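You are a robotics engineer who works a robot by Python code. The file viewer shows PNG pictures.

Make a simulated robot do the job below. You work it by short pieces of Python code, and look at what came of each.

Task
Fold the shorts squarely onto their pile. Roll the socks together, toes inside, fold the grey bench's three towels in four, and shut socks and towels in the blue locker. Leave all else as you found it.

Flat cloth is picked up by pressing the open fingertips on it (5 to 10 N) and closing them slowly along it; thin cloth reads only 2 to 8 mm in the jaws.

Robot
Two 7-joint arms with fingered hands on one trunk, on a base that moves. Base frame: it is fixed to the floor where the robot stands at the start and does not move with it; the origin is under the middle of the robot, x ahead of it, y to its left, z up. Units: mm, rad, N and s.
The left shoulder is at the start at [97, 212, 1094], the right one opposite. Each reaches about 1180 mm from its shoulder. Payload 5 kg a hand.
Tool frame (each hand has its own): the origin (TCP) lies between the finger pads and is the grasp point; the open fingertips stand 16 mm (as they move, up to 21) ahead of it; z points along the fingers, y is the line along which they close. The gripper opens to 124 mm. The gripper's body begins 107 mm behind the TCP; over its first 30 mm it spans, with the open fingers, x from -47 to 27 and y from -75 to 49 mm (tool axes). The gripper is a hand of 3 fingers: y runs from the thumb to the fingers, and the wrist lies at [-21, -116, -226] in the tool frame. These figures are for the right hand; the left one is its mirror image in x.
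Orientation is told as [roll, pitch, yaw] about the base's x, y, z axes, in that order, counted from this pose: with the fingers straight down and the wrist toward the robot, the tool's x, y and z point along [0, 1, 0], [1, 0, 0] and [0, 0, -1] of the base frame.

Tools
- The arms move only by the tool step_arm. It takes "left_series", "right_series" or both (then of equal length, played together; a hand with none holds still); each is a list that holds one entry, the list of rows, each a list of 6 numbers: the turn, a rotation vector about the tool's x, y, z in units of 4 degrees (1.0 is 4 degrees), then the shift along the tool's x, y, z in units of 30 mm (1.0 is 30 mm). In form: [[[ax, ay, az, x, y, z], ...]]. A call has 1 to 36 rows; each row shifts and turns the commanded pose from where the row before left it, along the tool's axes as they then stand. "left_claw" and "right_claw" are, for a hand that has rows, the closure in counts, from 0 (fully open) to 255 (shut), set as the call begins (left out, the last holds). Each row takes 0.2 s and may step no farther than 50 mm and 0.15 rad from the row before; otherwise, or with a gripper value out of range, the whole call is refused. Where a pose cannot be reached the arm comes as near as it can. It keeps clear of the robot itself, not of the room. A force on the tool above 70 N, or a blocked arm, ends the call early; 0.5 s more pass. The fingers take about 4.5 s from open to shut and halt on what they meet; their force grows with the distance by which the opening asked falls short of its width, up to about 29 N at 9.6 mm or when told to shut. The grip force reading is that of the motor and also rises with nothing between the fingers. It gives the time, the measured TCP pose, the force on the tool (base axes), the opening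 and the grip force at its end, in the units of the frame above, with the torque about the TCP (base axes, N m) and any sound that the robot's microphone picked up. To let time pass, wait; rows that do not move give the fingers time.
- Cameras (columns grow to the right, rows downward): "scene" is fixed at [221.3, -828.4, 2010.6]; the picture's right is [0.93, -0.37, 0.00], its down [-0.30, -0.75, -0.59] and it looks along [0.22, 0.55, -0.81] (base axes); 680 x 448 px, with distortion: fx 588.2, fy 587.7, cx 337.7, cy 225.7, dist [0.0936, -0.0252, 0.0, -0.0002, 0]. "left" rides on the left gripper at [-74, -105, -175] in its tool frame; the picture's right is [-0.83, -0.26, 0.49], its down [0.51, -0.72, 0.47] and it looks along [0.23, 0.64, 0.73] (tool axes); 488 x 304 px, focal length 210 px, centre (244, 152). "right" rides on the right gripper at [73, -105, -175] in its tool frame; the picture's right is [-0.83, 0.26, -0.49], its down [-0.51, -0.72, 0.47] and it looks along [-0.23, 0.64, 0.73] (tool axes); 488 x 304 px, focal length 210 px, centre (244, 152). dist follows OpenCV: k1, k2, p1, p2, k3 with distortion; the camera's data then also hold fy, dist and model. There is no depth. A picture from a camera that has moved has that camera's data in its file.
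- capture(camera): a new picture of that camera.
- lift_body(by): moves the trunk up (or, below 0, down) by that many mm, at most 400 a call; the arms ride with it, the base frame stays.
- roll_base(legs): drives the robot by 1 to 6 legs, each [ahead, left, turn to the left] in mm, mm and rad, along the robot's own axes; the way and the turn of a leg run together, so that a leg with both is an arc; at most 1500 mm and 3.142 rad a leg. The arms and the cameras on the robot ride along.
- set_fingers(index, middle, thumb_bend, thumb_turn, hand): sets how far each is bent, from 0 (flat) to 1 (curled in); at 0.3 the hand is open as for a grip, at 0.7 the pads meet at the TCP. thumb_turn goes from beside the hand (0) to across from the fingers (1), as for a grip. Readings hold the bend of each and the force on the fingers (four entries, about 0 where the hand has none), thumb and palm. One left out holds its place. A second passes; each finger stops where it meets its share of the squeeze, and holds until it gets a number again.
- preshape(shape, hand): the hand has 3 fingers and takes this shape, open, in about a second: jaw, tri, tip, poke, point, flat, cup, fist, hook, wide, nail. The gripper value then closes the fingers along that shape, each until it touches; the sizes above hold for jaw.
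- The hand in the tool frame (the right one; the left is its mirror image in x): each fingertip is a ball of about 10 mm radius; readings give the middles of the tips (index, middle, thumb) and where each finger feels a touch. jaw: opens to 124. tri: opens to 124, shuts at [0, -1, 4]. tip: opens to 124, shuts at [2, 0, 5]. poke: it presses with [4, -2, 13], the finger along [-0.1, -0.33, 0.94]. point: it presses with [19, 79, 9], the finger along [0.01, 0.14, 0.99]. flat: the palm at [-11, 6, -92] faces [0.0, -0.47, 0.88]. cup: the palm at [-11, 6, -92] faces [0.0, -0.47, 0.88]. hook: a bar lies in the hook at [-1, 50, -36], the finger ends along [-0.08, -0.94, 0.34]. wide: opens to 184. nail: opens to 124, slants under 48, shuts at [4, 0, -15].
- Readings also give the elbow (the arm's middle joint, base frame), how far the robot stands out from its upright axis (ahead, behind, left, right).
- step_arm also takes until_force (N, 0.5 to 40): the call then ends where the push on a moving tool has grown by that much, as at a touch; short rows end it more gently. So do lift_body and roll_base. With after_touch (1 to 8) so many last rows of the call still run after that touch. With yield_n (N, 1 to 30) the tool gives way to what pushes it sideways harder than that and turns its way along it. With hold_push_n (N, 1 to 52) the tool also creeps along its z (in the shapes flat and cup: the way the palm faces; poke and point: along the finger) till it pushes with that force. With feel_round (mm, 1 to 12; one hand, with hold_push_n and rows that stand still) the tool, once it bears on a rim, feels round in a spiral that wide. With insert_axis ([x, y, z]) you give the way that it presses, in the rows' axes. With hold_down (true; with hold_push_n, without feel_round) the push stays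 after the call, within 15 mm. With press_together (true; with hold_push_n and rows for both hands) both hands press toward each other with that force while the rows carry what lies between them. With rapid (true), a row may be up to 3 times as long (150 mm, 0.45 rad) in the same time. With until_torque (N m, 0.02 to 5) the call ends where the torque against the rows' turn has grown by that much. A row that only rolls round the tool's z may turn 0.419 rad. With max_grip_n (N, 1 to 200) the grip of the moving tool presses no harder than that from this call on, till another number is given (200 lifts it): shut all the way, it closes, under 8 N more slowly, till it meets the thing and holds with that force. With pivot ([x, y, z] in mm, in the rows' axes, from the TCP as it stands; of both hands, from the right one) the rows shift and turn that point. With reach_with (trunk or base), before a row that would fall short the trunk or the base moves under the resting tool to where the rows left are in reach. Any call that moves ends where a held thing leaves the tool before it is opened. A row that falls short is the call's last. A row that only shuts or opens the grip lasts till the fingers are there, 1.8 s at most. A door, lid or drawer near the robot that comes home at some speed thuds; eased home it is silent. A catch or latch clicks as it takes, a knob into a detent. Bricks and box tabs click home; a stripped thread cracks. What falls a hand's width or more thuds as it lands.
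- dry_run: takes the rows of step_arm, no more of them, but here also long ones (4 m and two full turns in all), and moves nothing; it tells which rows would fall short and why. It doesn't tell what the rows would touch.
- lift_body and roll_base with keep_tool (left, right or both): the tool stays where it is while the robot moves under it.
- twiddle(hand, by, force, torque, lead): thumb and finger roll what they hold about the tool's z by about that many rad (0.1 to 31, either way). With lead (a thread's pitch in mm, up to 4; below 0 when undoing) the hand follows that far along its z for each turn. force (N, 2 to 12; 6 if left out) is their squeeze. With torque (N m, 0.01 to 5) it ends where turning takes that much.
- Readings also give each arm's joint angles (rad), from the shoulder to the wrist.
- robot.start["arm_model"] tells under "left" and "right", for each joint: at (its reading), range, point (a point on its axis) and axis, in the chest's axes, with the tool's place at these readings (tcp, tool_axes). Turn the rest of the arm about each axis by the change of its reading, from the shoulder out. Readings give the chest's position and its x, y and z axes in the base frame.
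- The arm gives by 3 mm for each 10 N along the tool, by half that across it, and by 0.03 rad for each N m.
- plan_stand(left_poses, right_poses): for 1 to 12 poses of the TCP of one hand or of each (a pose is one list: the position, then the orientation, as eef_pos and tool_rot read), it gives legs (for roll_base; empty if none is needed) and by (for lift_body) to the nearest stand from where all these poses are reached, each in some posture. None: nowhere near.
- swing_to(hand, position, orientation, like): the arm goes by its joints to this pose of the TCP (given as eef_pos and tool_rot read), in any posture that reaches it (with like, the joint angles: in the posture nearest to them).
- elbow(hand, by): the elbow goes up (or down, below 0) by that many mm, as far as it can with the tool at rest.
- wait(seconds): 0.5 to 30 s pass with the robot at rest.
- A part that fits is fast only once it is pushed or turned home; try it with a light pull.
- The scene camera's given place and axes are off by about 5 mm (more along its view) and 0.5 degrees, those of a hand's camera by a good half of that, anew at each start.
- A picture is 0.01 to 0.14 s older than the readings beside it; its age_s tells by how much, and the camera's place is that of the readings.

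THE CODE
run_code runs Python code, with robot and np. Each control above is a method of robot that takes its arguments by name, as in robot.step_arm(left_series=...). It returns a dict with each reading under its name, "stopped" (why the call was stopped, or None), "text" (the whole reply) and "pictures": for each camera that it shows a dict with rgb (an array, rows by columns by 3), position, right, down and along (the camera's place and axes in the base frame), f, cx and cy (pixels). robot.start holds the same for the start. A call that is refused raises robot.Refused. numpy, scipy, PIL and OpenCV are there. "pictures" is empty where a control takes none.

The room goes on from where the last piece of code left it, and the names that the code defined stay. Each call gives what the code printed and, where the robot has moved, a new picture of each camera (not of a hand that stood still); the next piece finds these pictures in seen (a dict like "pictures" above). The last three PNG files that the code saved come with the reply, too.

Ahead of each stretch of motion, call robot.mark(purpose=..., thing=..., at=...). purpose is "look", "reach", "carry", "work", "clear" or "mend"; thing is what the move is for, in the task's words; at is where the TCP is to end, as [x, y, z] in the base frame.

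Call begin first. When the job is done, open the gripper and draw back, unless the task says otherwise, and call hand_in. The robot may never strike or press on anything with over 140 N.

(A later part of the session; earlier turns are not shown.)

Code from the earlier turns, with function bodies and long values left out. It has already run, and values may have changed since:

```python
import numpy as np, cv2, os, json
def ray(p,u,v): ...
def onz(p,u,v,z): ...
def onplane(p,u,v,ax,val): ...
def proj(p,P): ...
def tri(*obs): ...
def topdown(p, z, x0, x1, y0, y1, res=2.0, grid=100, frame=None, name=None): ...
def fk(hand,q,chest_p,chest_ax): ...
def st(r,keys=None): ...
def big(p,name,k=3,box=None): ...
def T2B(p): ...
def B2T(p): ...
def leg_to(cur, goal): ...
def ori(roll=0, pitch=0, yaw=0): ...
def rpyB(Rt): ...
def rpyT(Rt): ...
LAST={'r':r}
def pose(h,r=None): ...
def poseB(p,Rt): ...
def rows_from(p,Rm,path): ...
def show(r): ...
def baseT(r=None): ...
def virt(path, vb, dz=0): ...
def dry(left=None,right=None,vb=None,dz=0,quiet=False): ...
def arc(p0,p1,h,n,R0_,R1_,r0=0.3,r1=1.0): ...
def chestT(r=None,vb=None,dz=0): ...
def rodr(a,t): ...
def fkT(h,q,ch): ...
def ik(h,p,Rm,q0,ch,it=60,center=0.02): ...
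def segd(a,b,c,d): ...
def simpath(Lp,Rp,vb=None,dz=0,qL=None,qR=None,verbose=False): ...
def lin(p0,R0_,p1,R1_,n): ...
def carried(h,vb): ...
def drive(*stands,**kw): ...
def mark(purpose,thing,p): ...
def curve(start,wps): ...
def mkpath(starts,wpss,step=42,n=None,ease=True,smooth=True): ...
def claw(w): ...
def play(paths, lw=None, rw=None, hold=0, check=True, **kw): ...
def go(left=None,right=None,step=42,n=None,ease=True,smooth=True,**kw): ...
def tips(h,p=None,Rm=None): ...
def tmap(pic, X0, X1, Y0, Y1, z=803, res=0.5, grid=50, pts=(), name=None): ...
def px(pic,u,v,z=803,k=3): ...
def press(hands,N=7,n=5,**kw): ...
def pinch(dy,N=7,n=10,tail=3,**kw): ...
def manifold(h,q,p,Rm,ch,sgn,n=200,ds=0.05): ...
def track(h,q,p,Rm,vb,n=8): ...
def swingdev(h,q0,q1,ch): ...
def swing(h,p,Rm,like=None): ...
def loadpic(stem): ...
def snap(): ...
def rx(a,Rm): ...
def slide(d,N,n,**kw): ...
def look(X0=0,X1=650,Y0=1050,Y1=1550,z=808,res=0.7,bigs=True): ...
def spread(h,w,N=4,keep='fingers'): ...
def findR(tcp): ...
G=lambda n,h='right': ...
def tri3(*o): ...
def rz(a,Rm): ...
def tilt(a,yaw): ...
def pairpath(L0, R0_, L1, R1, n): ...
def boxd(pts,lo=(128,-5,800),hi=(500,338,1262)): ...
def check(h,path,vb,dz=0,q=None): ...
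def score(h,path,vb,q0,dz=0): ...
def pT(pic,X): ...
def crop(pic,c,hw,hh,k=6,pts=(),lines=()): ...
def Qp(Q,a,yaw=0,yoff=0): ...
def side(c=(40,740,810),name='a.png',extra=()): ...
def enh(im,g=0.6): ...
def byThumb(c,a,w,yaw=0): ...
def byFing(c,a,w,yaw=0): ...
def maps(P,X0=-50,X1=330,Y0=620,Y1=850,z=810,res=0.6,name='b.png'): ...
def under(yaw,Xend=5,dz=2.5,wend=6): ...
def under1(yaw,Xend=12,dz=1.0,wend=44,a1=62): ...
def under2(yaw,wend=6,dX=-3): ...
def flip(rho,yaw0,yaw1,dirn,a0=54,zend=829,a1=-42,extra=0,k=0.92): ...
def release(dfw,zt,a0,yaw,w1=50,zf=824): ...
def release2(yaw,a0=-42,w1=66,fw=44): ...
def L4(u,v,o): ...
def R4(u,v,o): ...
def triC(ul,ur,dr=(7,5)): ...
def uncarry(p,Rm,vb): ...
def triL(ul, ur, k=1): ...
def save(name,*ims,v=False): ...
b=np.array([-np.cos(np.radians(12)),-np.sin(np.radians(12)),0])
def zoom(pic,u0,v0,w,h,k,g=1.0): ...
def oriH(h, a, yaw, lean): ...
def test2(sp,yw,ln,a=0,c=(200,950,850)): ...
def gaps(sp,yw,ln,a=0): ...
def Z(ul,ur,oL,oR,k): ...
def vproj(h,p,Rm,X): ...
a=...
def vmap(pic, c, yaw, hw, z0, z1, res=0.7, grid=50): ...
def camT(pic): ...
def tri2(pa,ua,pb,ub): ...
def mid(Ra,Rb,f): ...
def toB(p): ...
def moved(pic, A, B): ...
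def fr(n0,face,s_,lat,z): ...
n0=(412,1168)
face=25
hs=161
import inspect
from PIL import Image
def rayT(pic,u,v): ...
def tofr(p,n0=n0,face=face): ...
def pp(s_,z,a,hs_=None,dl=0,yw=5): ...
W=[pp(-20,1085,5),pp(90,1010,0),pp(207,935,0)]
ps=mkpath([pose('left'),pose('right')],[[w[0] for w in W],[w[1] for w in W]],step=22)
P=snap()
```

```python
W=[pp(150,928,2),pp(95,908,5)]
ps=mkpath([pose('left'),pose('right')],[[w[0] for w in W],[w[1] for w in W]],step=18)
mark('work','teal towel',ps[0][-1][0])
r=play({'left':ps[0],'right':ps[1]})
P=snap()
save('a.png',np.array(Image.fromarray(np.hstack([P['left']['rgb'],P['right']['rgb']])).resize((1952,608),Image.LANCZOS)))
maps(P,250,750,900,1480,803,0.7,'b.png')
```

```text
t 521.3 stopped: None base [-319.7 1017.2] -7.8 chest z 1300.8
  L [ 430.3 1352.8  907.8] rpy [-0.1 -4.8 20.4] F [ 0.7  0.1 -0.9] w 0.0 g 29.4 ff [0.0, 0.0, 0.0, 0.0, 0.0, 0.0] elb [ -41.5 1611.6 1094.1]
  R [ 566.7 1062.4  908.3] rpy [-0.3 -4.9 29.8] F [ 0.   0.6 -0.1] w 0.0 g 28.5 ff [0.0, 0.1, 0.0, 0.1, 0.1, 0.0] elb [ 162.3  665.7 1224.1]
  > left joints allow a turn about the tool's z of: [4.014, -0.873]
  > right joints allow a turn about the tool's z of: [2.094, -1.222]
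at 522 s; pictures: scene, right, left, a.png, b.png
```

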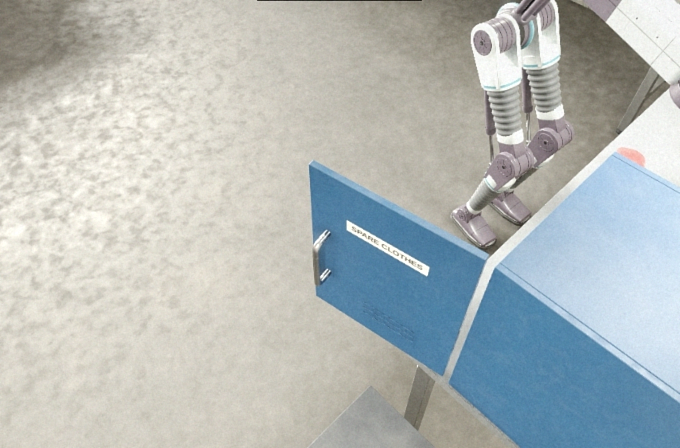

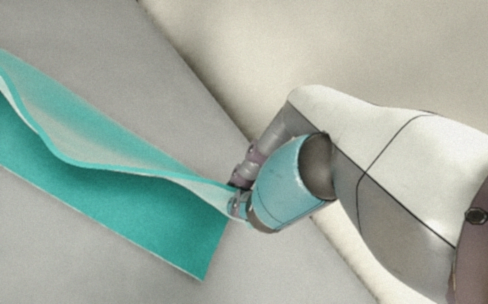

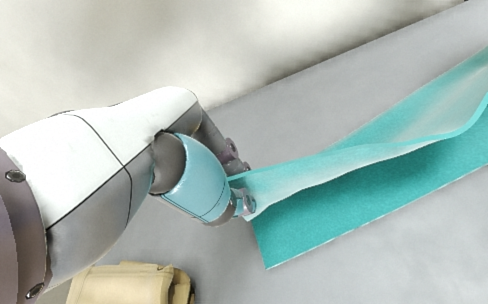

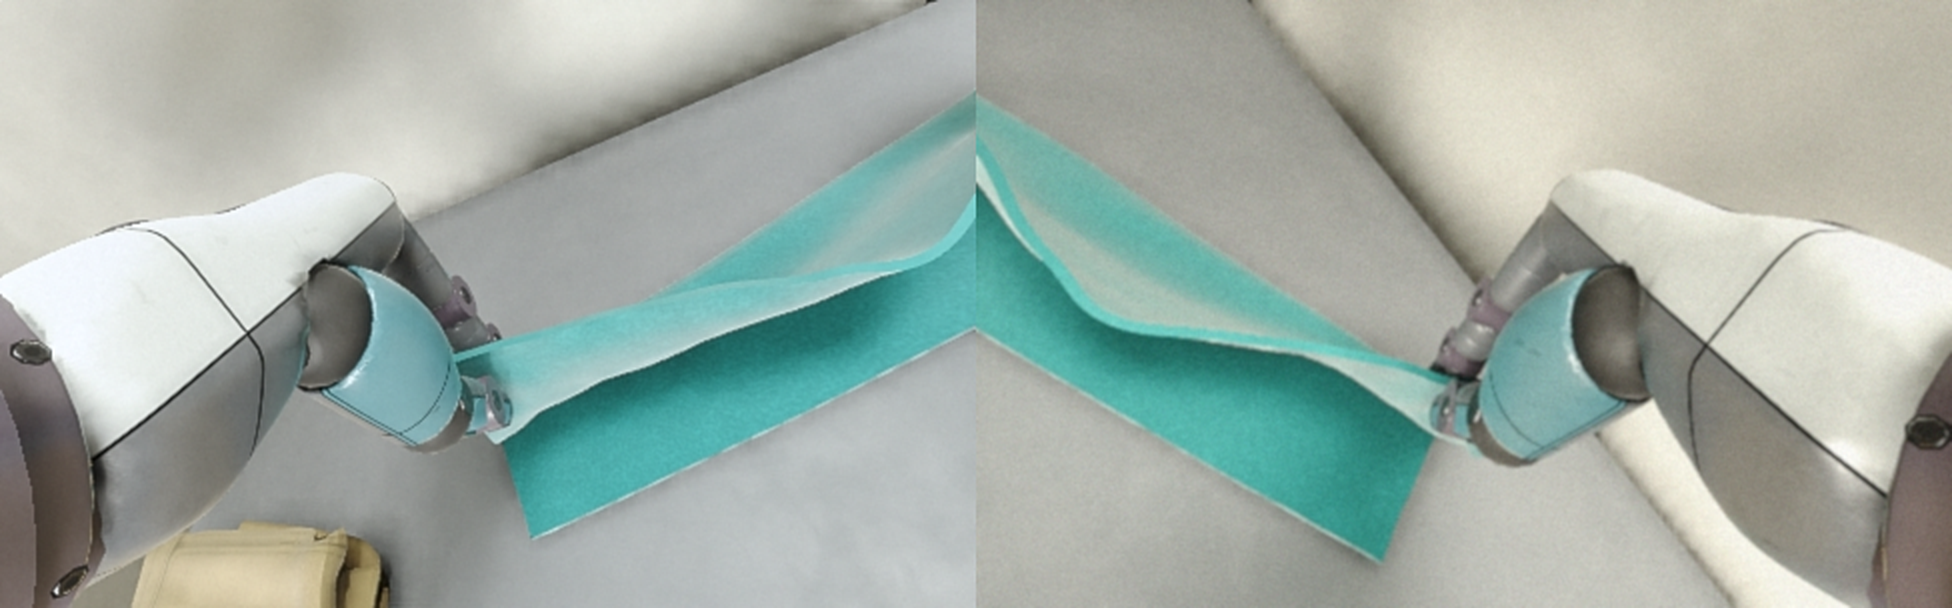

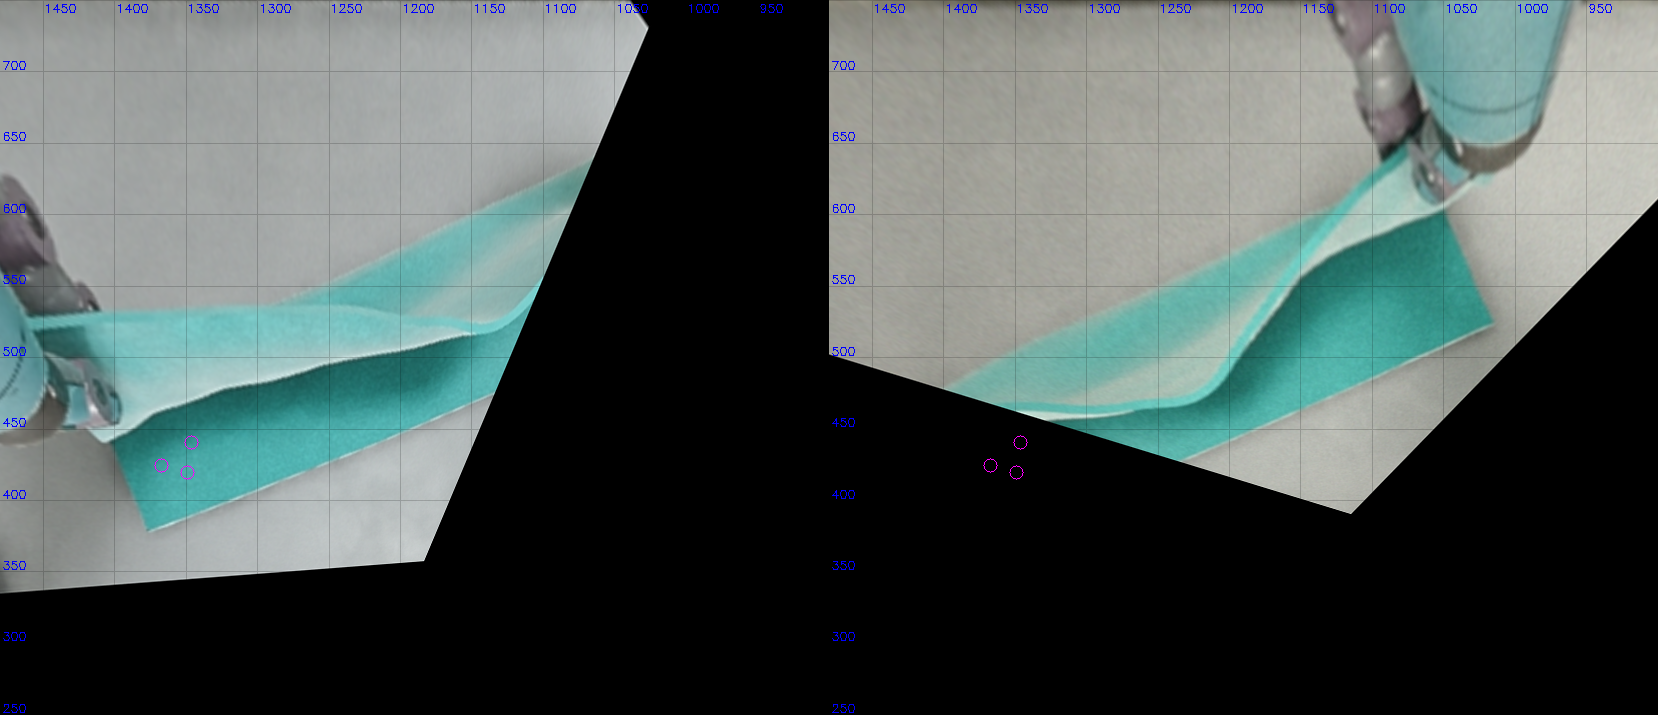

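```python
import cv2
def toolmarks(h,pic,u0,v0,w,hh,k,lines):
    im=zoom(pic,u0,v0,w,hh,k).copy()
    p,Rm=pose(h)
    for pts,col in lines:
        uv=[]
        for q in pts:
            q=np.array(q,float); 
            if h=='right': q=q*[-1,1,1]
            a=pT(pic,p+Rm@q); uv.append(((a[0]-u0+0.5)*k,(a[1]-v0+0.5)*k))
        uv=np.array(uv).round().astype(np.int32)
        cv2.polylines(im,[uv],False,col,1,cv2.LINE_AA)
        for a in uv: cv2.circle(im,tuple(int(x) for x in a),2,col,-1)
    return im
print(pT(P['left'],pose('left')[0]),pT(P['right'],pose('right')[0]))
L=[([(x,0,z) for x in range(-60,61,20)],c) for z,c in ((5,(255,0,0)),(-10,(255,255,0)),(-25,(255,0,255)),(-40,(0,0,255)))]
a=toolmarks('left',P['left'],190,130,140,110,7,L); b=toolmarks('right',P['right'],158,130,140,110,7,L)
save('a.png',a,b)
```

```text
[[242.1 195.4]] [[246.2 195.2]]
Traceback (most recent call last):
  File "code173", line 17, in <module>
    a=toolmarks('left',P['left'],190,130,140,110,7,L); b=toolmarks('right',P['right'],158,130,140,110,7,L)
  File "code173", line 10, in toolmarks
    a=pT(pic,p+Rm@q); uv.append(((a[0]-u0+0.5)*k,(a[1]-v0+0.5)*k))
                                                  ~^^^
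IndexError: index 1 is out of bounds for axis 0 with size 1
at 522 s; pictures: none, as the robot has not moved
```

```python
def toolmarks(h,pic,u0,v0,w,hh,k,lines):
    im=np.ascontiguousarray(zoom(pic,u0,v0,w,hh,k))
    p,Rm=pose(h)
    for pts,col in lines:
        uv=[]
        for q in pts:
            q=np.array(q,float); 
            if h=='right': q=q*[-1,1,1]
            a=pT(pic,p+Rm@q)[0]; uv.append(((a[0]-u0+0.5)*k,(a[1]-v0+0.5)*k))
        uv=np.array(uv).round().astype(np.int32)
        cv2.polylines(im,[uv],False,col,1,cv2.LINE_AA)
        for a in uv: cv2.circle(im,tuple(int(x) for x in a),2,col,-1)
    return im
a=toolmarks('left',P['left'],190,130,140,110,7,L); b=toolmarks('right',P['right'],158,130,140,110,7,L)
save('a.png',a,b)
print(pose('left')[1].round(2)); print(LAST['r'].keys())
```

```text
[[-0.3  0.9  0.1]
 [ 0.9  0.3  0. ]
 [-0.   0.1 -1. ]]
dict_keys(['stopped', 'text', 'time', 'left_eef_pos', 'left_tool_rot', 'left_ft_force', 'left_ft_torque', 'left_width', 'left_gripper_force', 'left_shape', 'left_bend', 'left_finger forces', 'left_fingertips', 'left_joint angles', 'left_elbow', 'right_eef_pos', 'right_tool_rot', 'right_ft_force', 'right_ft_torque', 'right_width', 'right_gripper_force', 'right_shape', 'right_bend', 'right_finger forces', 'right_fingertips', 'right_joint angles', 'right_elbow', "left joints allow a turn about the tool's z of", "right joints allow a turn about the tool's z of", 'trunk travel left (down, up)', 'robot x, y, heading', 'stands out', 'chest position', 'chest axes', 'pictures'])
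at 522 s; pictures: a.png
```

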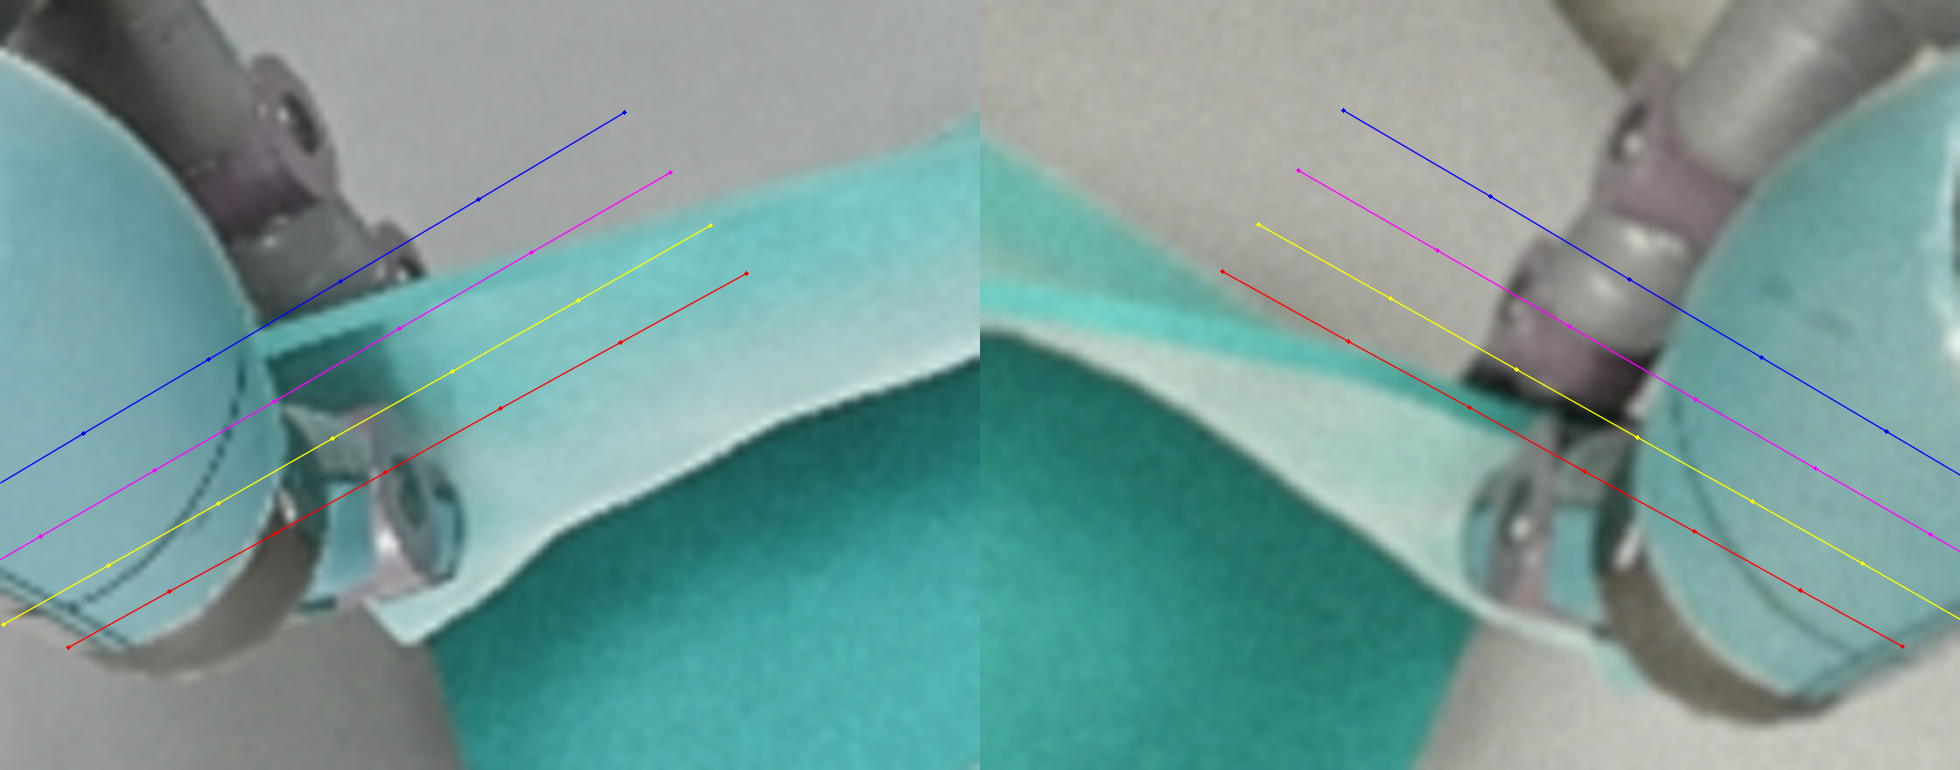

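```python
f2=22.3; u2=np.array([np.cos(np.radians(f2)),np.sin(np.radians(f2)),0]); v2=np.array([-u2[1],u2[0],0]); ez=np.array([0,0,1.])
TL=np.array([417.6,1366.0,833]); TR=np.array([520.5,1053.3,833])
print(np.linalg.norm(TL-TR))
WL=[(TL+14*u2+45*ez-4*v2,tilt(24,19.5)),(TL+8*u2+14*ez,tilt(37,18.5)),(TL,tilt(40,18))]
WR=[(TR+26*u2+45*ez+1*v2,tilt(24,27)),(TR+11*u2+14*ez,tilt(37,24.5)),(TR,tilt(40,24))]
ps=mkpath([pose('left'),pose('right')],[WL,WR],step=10)
print(len(ps[0]),[round(np.linalg.norm(a[0]-b[0])) for a,b in zip(*ps)])
check('right',ps[1][::4]+[ps[1][-1]],baseT()); check('left',ps[0][::4]+[ps[0][-1]],baseT())
dry(left=ps[0],right=ps[1])
```

```text
329.1955345991194
19 [321, 321, 322, 322, 323, 323, 324, 324, 324, 324, 323, 324, 325, 326, 327, 328, 329, 329, 329]
   r [ 565.7 1062.6  907.4] [1.56, 0.22, -1.3, 1.25, 0.87, -0.91, 0.4] err 0 0.0 elb [ 134.3  672.1 1117.9] locker 334
   r [ 556.2 1063.8  896.7] [1.47, 0.27, -1.27, 1.36, 0.68, -0.82, 0.52] err 0 0.0 elb [ 111.4  650.1 1084.3] locker 313
   r [ 546.9 1064.1  882.7] [1.36, 0.3, -1.22, 1.44, 0.46, -0.72, 0.63] err 0 0.0 elb [  82.1  636.8 1043.5] locker 302
   r [ 539.3 1062.6  866.8] [1.23, 0.31, -1.15, 1.48, 0.21, -0.62, 0.74] err 0 0.0 elb [ 46.7 635.4 998. ] locker 308
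   r [ 529.2 1056.8  844.7] [1.08, 0.3, -1.04, 1.5, -0.07, -0.5, 0.84] err 0 0.0 elb [  0.  646.  946.7] locker 334
   r [ 520.5 1053.3  833. ] [1.01, 0.3, -0.99, 1.5, -0.17, -0.45, 0.86] err 0 0.0 elb [-21.4 651.3 927.4] locker 347
   l [ 430.6 1353.7  906.9] [1.32, 1.24, -1.21, 1.98, 0.55, -1.23, 1.4] err 0 0.0 elb [ -15.9 1634.6 1191.6] locker 954
   l [ 431.8 1361.7  896.5] [1.23, 1.25, -1.19, 2.01, 0.34, -1.19, 1.5] err 0 0.0 elb [ -29.6 1639.1 1182.1] locker 954
   l [ 432.1 1366.9  882.6] [1.11, 1.25, -1.15, 2.03, 0.1, -1.18, 1.61] err 0 0.0 elb [ -41.5 1640.2 1165.9] locker 954
   l [ 430.7 1368.5  866.9] [0.98, 1.22, -1.11, 2.02, -0.15, -1.19, 1.72] err 0 0.0 elb [ -53.  1637.6 1142.6] locker 954
   l [ 424.1 1368.8  844.7] [0.83, 1.18, -1.04, 1.99, -0.41, -1.2, 1.82] err 0 0.0 elb [ -69.  1631.5 1110.8] locker 954
   l [ 417.6 1366.   833. ] [0.73, 1.15, -0.96, 1.98, -0.51, -1.19, 1.83] err 0 0.0 elb [ -82.7 1626.6 1089.1] locker 954
every row is in reach
at 522 s; pictures: scene
```

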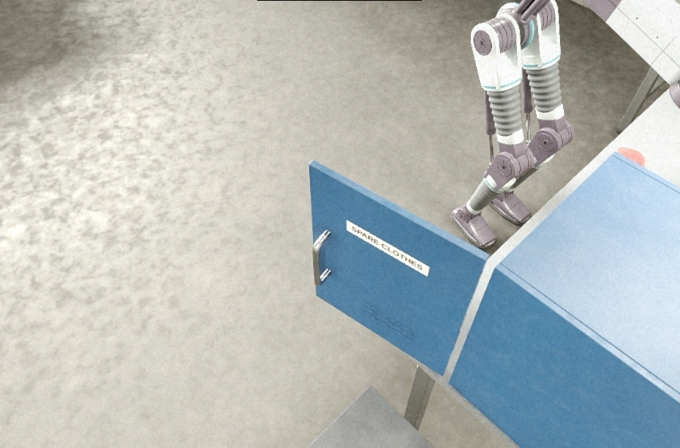

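```python
mark('work','teal towel',ps[0][-1][0])
r=play({'left':ps[0],'right':ps[1]})
P=snap()
save('a.png',np.array(Image.fromarray(np.hstack([P['left']['rgb'],P['right']['rgb']])).resize((1952,608),Image.LANCZOS)))
maps(P,300,720,950,1480,804,0.6,'b.png')
```

```text
t 526.3 stopped: None base [-319.7 1017.2] -7.8 chest z 1300.1
  L [ 418.6 1366.2  834.2] rpy [  0.2 -40.4  17.8] F [ 1.5 -0.1 -0.5] w 0.0 g 28.9 ff [0.0, 0.0, 0.0, 0.1, 0.0, 0.0] elb [-121.1 1612.  1040. ]
  R [ 520.4 1052.8  833.9] rpy [ -0.1 -40.2  24.4] F [0.4 0.6 0. ] w 0.0 g 28.8 ff [0.1, 0.1, 0.0, 0.1, 0.0, 0.1] elb [ 25.6 607.4 989.8]
  > left joints allow a turn about the tool's z of: [1.222, -5.236]
  > right joints allow a turn about the tool's z of: [3.142, -5.411]
at 526 s; pictures: scene, right, left, a.png, b.png
```

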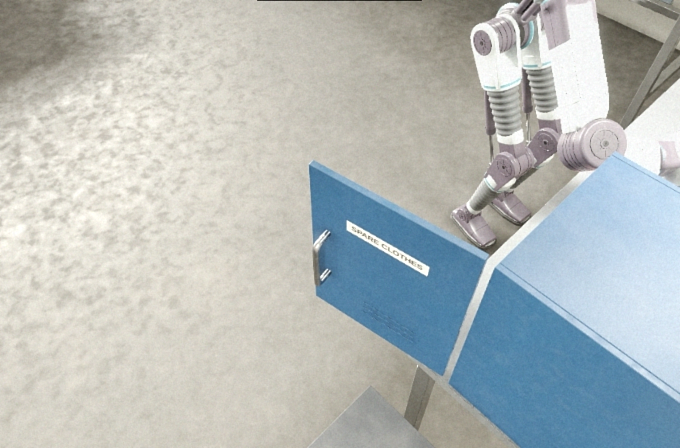

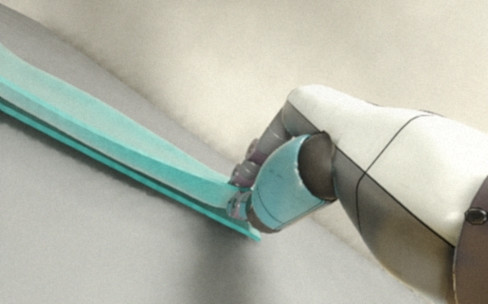

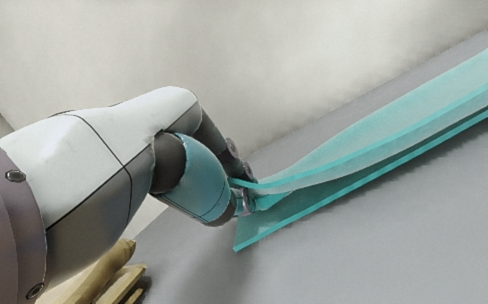

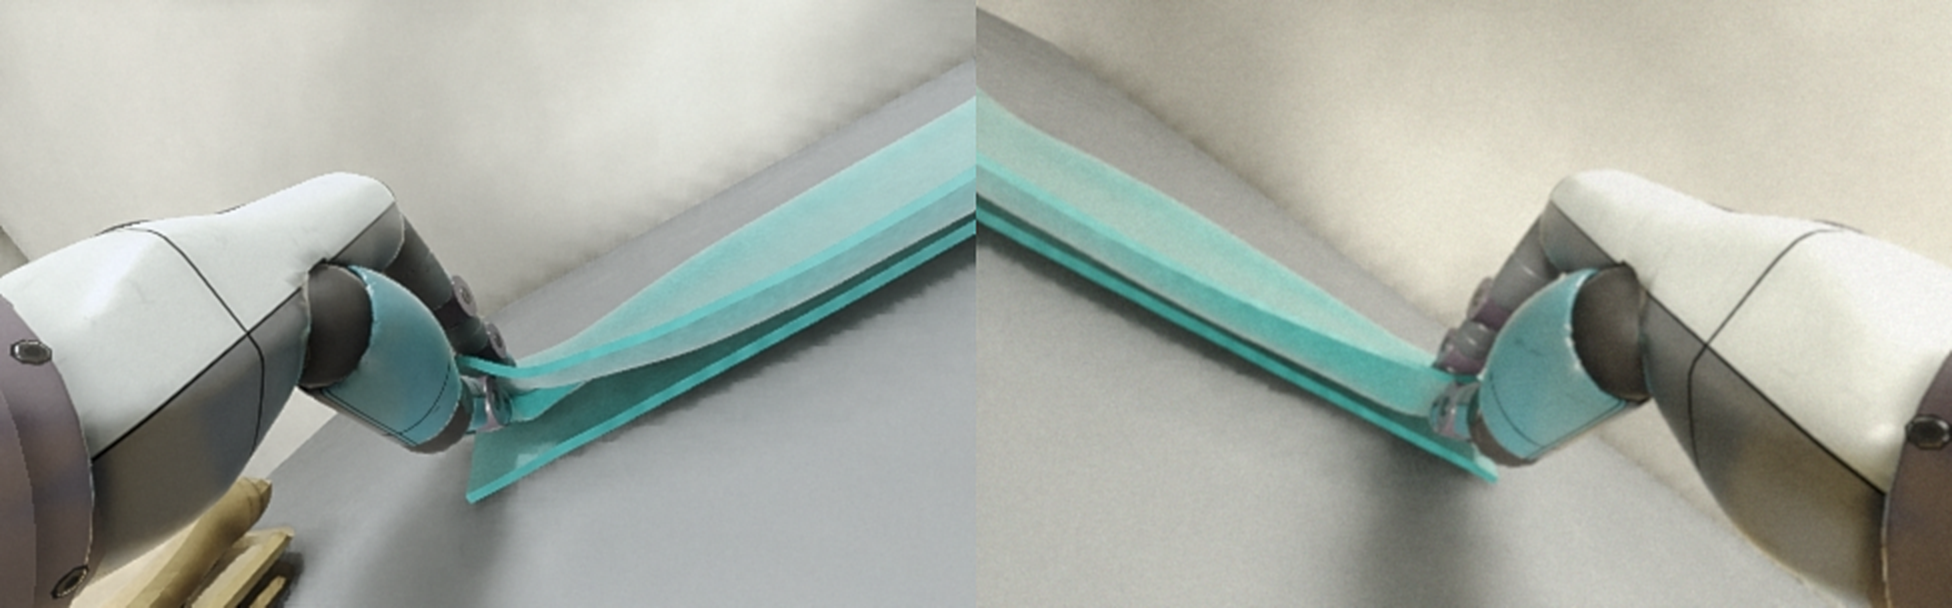

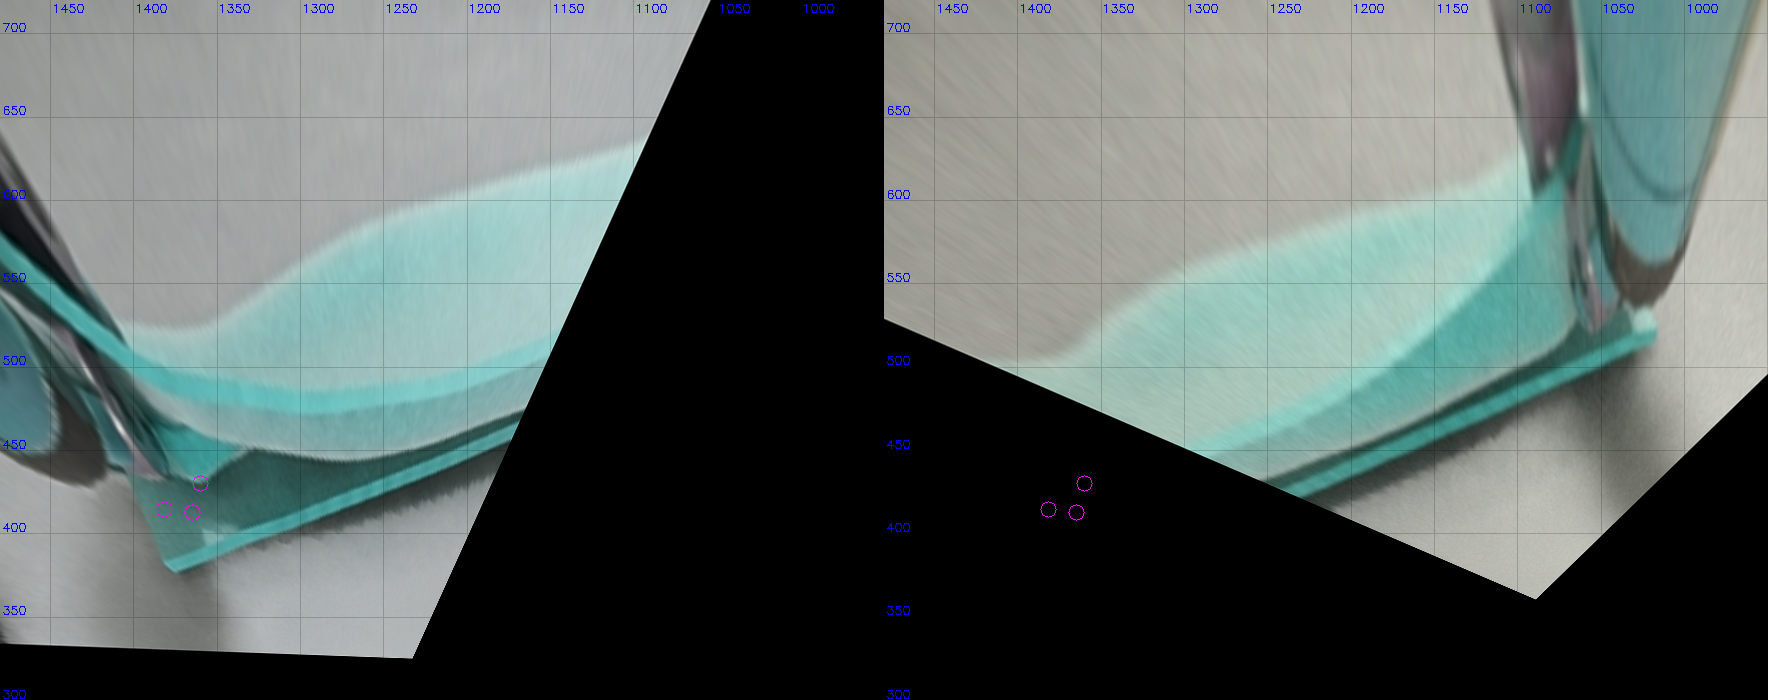

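```python
def relpath(h,back=50,up=70,a_end=22):
    p,Rm=pose(h); z=Rm[:,2]
    yaw=np.degrees(np.arctan2(z[1],z[0]))
    path=[(p,Rm),(p+[0,0,0.5],Rm),(p+[0,0,1.5],Rm)]
    for d in (4,10,18,28,39,back): path.append((p-z*d+[0,0,2],Rm))
    q=path[-1][0]
    for f in (0.2,0.45,0.7,0.9,1.0): path.append((q-z*np.array([1,1,0])*15*f+np.array([0,0,up*f]),mid(Rm,tilt(a_end,yaw),f)))
    return path
pl,pr=relpath('left'),relpath('right')
mark('clear','teal towel',pl[-1][0])
r=play({'left':pl,'right':pr},lw=36,rw=36)
P=snap()
save('a.png',np.array(Image.fromarray(np.hstack([P['left']['rgb'],P['right']['rgb']])).resize((1952,608),Image.LANCZOS)))
maps(P,300,720,950,1480,806,0.6,'b.png')
```

```text
t 530.6 stopped: None base [-319.7 1017.2] -7.8 chest z 1299.6
  L [ 377.9 1353.4  943. ] rpy [  0.  -21.6  17.9] F [ 0.9  0.1 -1. ] w 38.0 g 0.1 ff [0.0, 0.1, 0.0, 0.0, 0.0, 0.1] elb [ -99.2 1649.4 1128.1]
  R [ 482.1 1035.9  943. ] rpy [ -0.  -21.7  23.9] F [0.2 0.3 0. ] w 35.2 g 0.0 ff [0.0, 0.0, 0.0, 0.1, 0.0, 0.1] elb [  90.7  558.8 1136.9]
  > left joints allow a turn about the tool's z of: [4.363, -0.873]
  > right joints allow a turn about the tool's z of: [1.745, -0.698]
at 531 s; pictures: scene, right, left, a.png, b.png
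```

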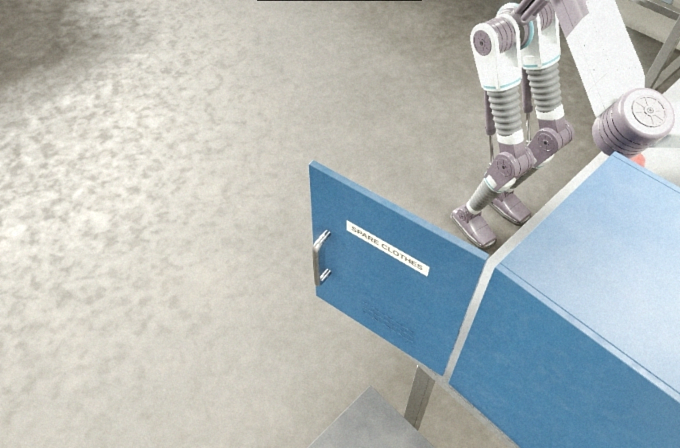

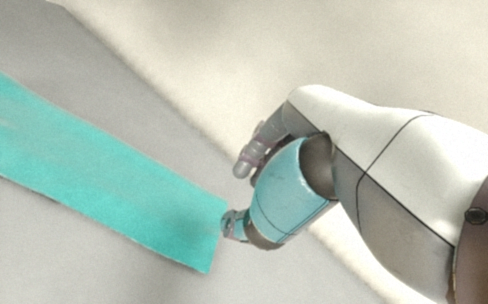

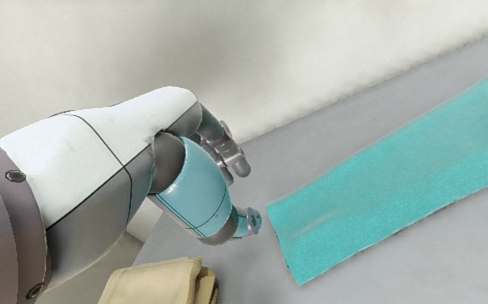

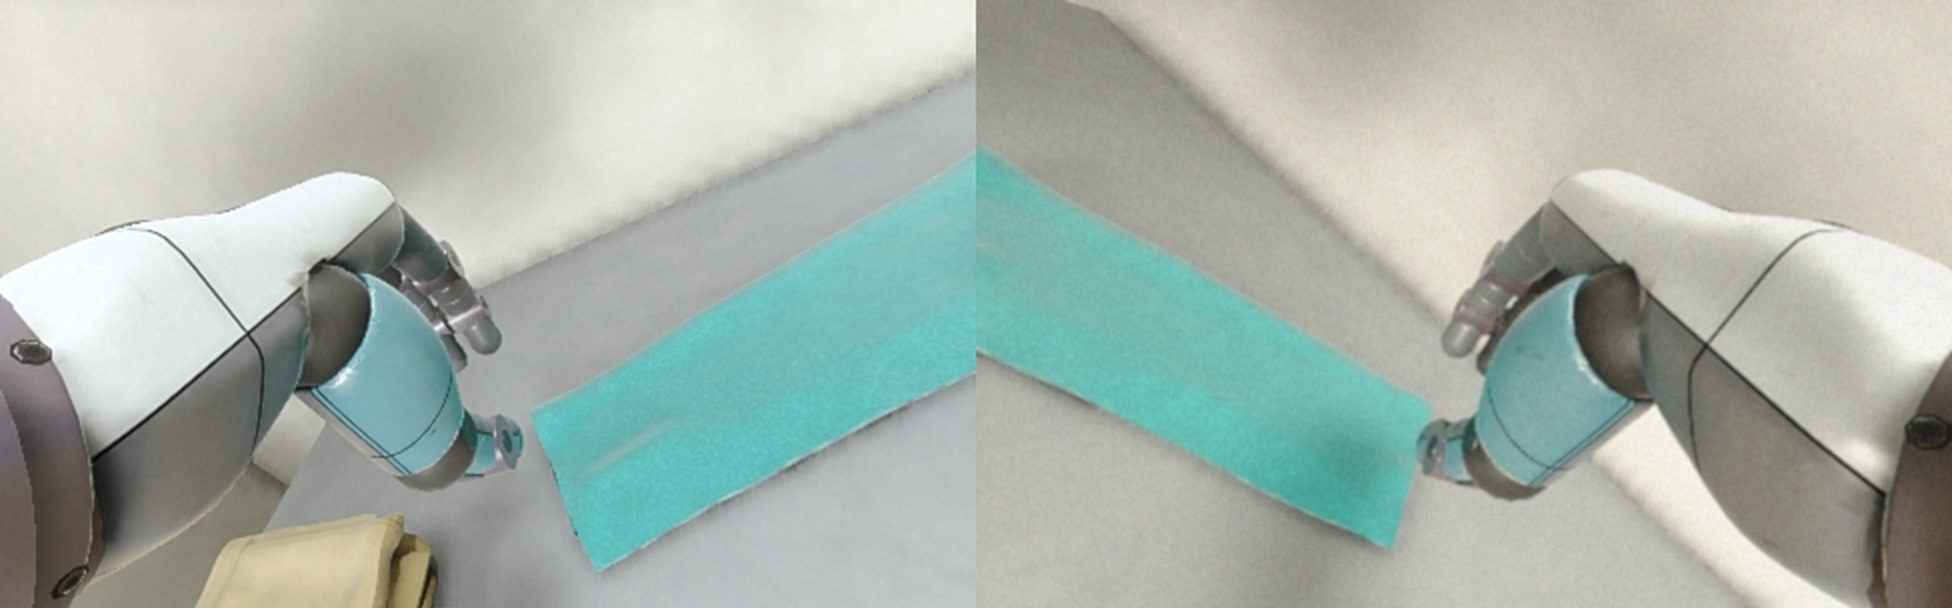

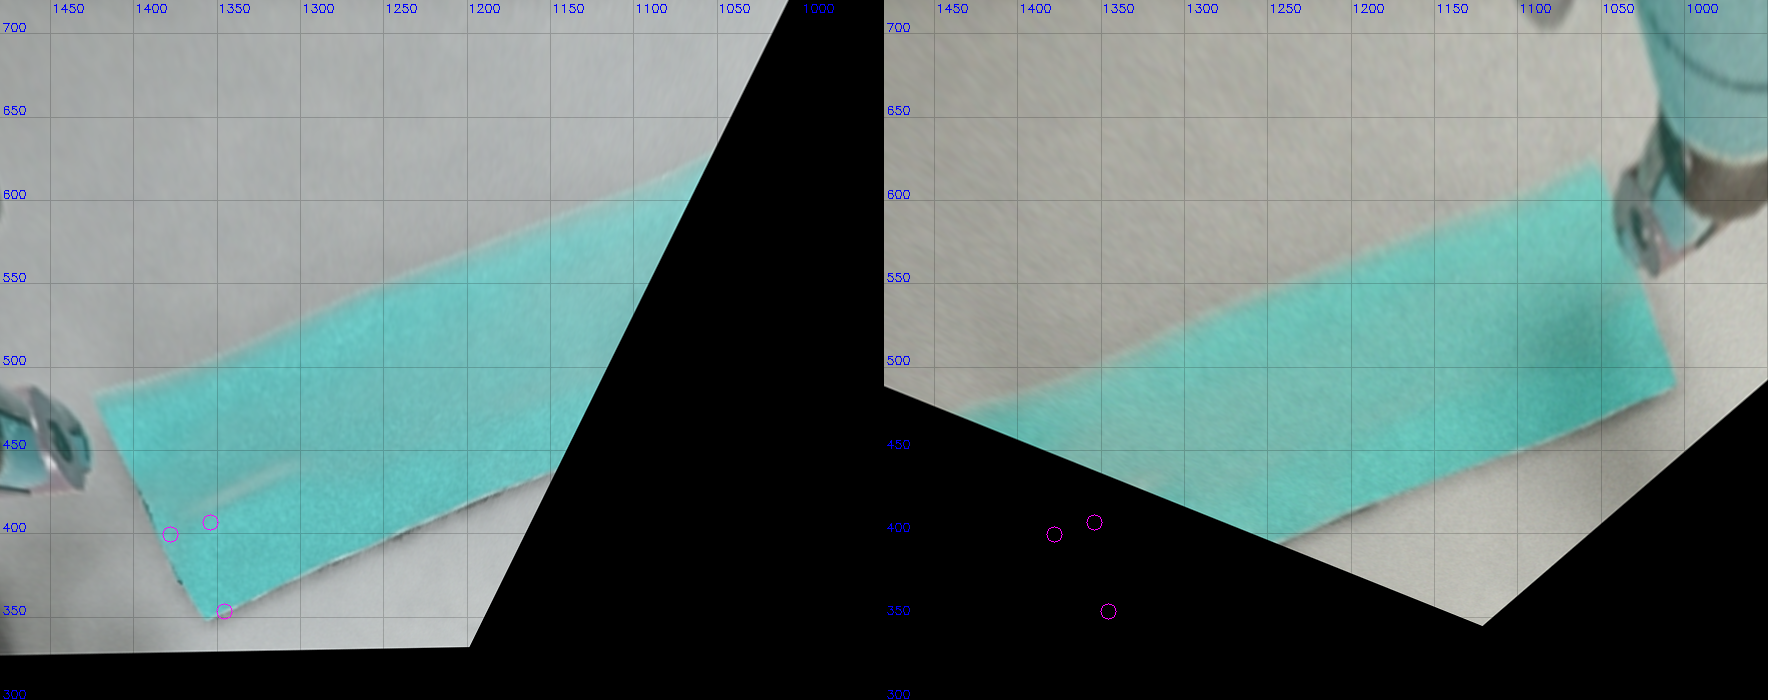

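```python
save('a.png',zoom(P['left'],255,180,130,115,8),zoom(P['right'],110,180,130,115,8))
save('b.png',zoom(P['left'],330,165,158,110,6),zoom(P['right'],0,160,158,110,6))
```

```text
at 531 s; pictures: b.png
```

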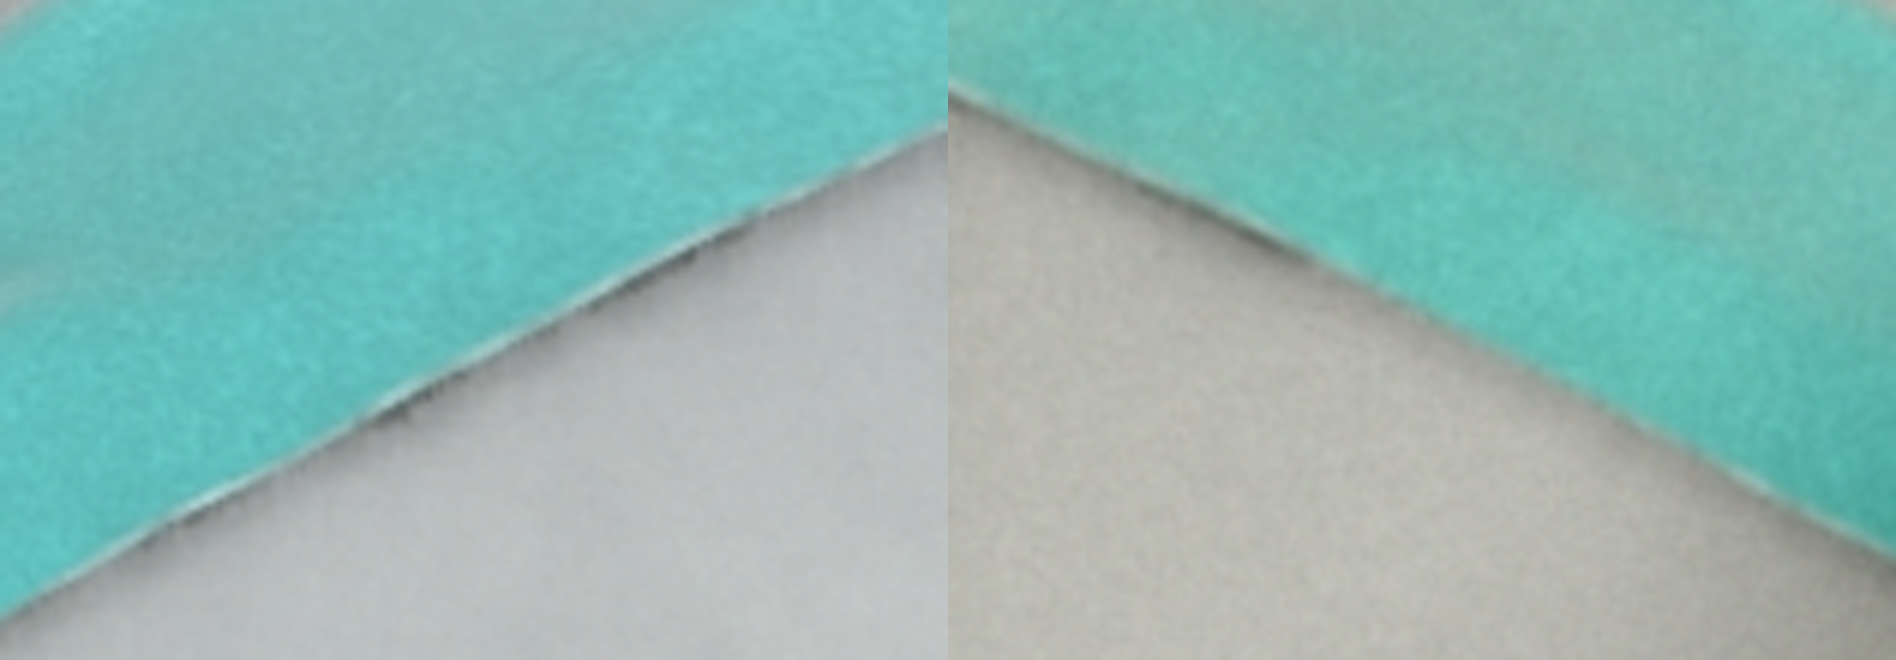

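```python
save('a.png',zoom(P['left'],255,190,110,110,8),zoom(P['right'],130,190,110,110,8))
```

```text
at 531 s; pictures: a.png
```

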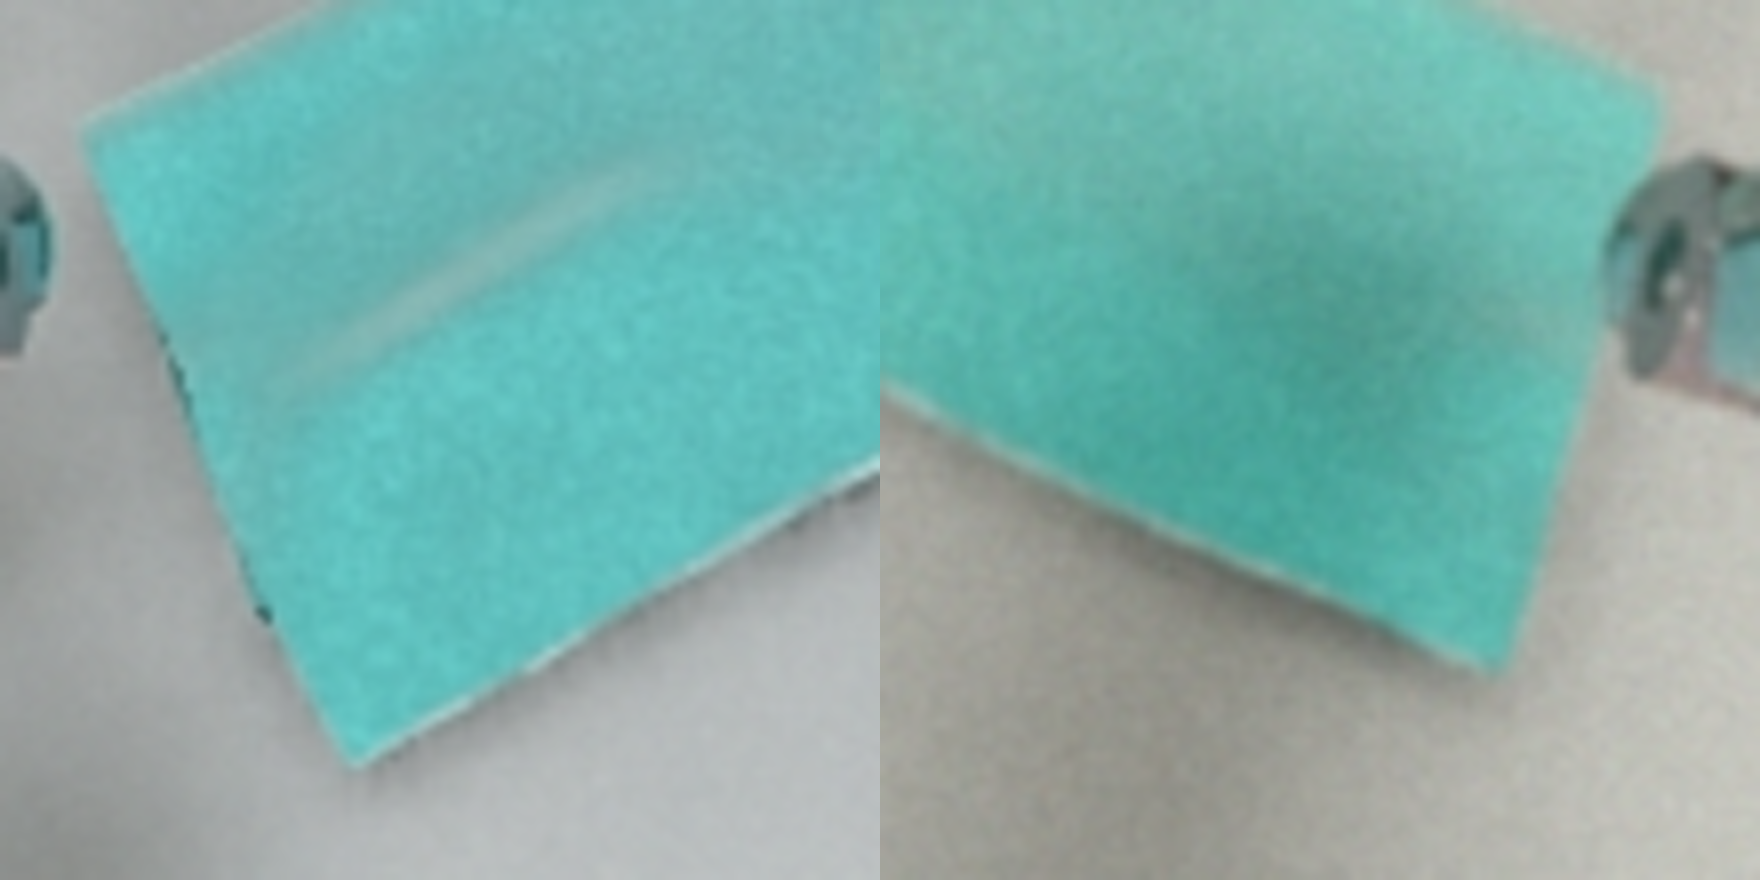

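```python
UL=np.array([348,1358,0.]);UR=np.array([490,1005,0.]);CL=np.array([376,1375,0.]);CR=np.array([520,1017,0.])
GL=UL-48*v2+33*u2+[0,0,828];GR=UR+48*v2+33*u2+[0,0,828]
Rg=tilt(4.5,f2)
mark('mend','teal towel',GL)
r=go(left=[(GL+[0,0,35],Rg),(GL,Rg)],right=[(GR+[0,0,35],Rg),(GR,Rg)],step=25)
P=snap()
save('a.png',tmap(P['left'],320,520,1230,1430,z=804,res=0.25,pts=tips('left')),tmap(P['right'],440,640,970,1170,z=804,res=0.25,pts=tips('right')))
print(tips('left').round(1),tips('right').round(1))
```

```text
t 532.6 stopped: None base [-319.6 1017.3] -7.8 chest z 1299.8
  L [ 397.3 1326.9  827.7] rpy [-0.1 -4.7 22.6] F [ 0.6 -0.1 -0.6] w 38.0 g 0.1 ff [0.0, 0.0, 0.0, 0.0, 0.0, 0.0] elb [ -59.8 1595.5 1050. ]
  R [ 502.  1062.4  828.2] rpy [ 0.2 -4.7 22.5] F [0.1 0.7 0. ] w 35.2 g 0.1 ff [0.0, 0.0, 0.0, 0.0, 0.0, 0.0] elb [ 131.1  640.4 1133.9]
  > left joints allow a turn about the tool's z of: [4.189, -0.873]
  > right joints allow a turn about the tool's z of: [2.269, -1.92]
[[ 426.3 1329.9  825.3]
 [ 417.3 1353.3  826.5]
 [ 370.8 1315.7  822.5]] [[ 524.6 1080.2  825.6]
 [ 534.1 1058.6  825.6]
 [ 475.7 1051.4  822.3]]
at 533 s; pictures: scene, right, left, a.png
```

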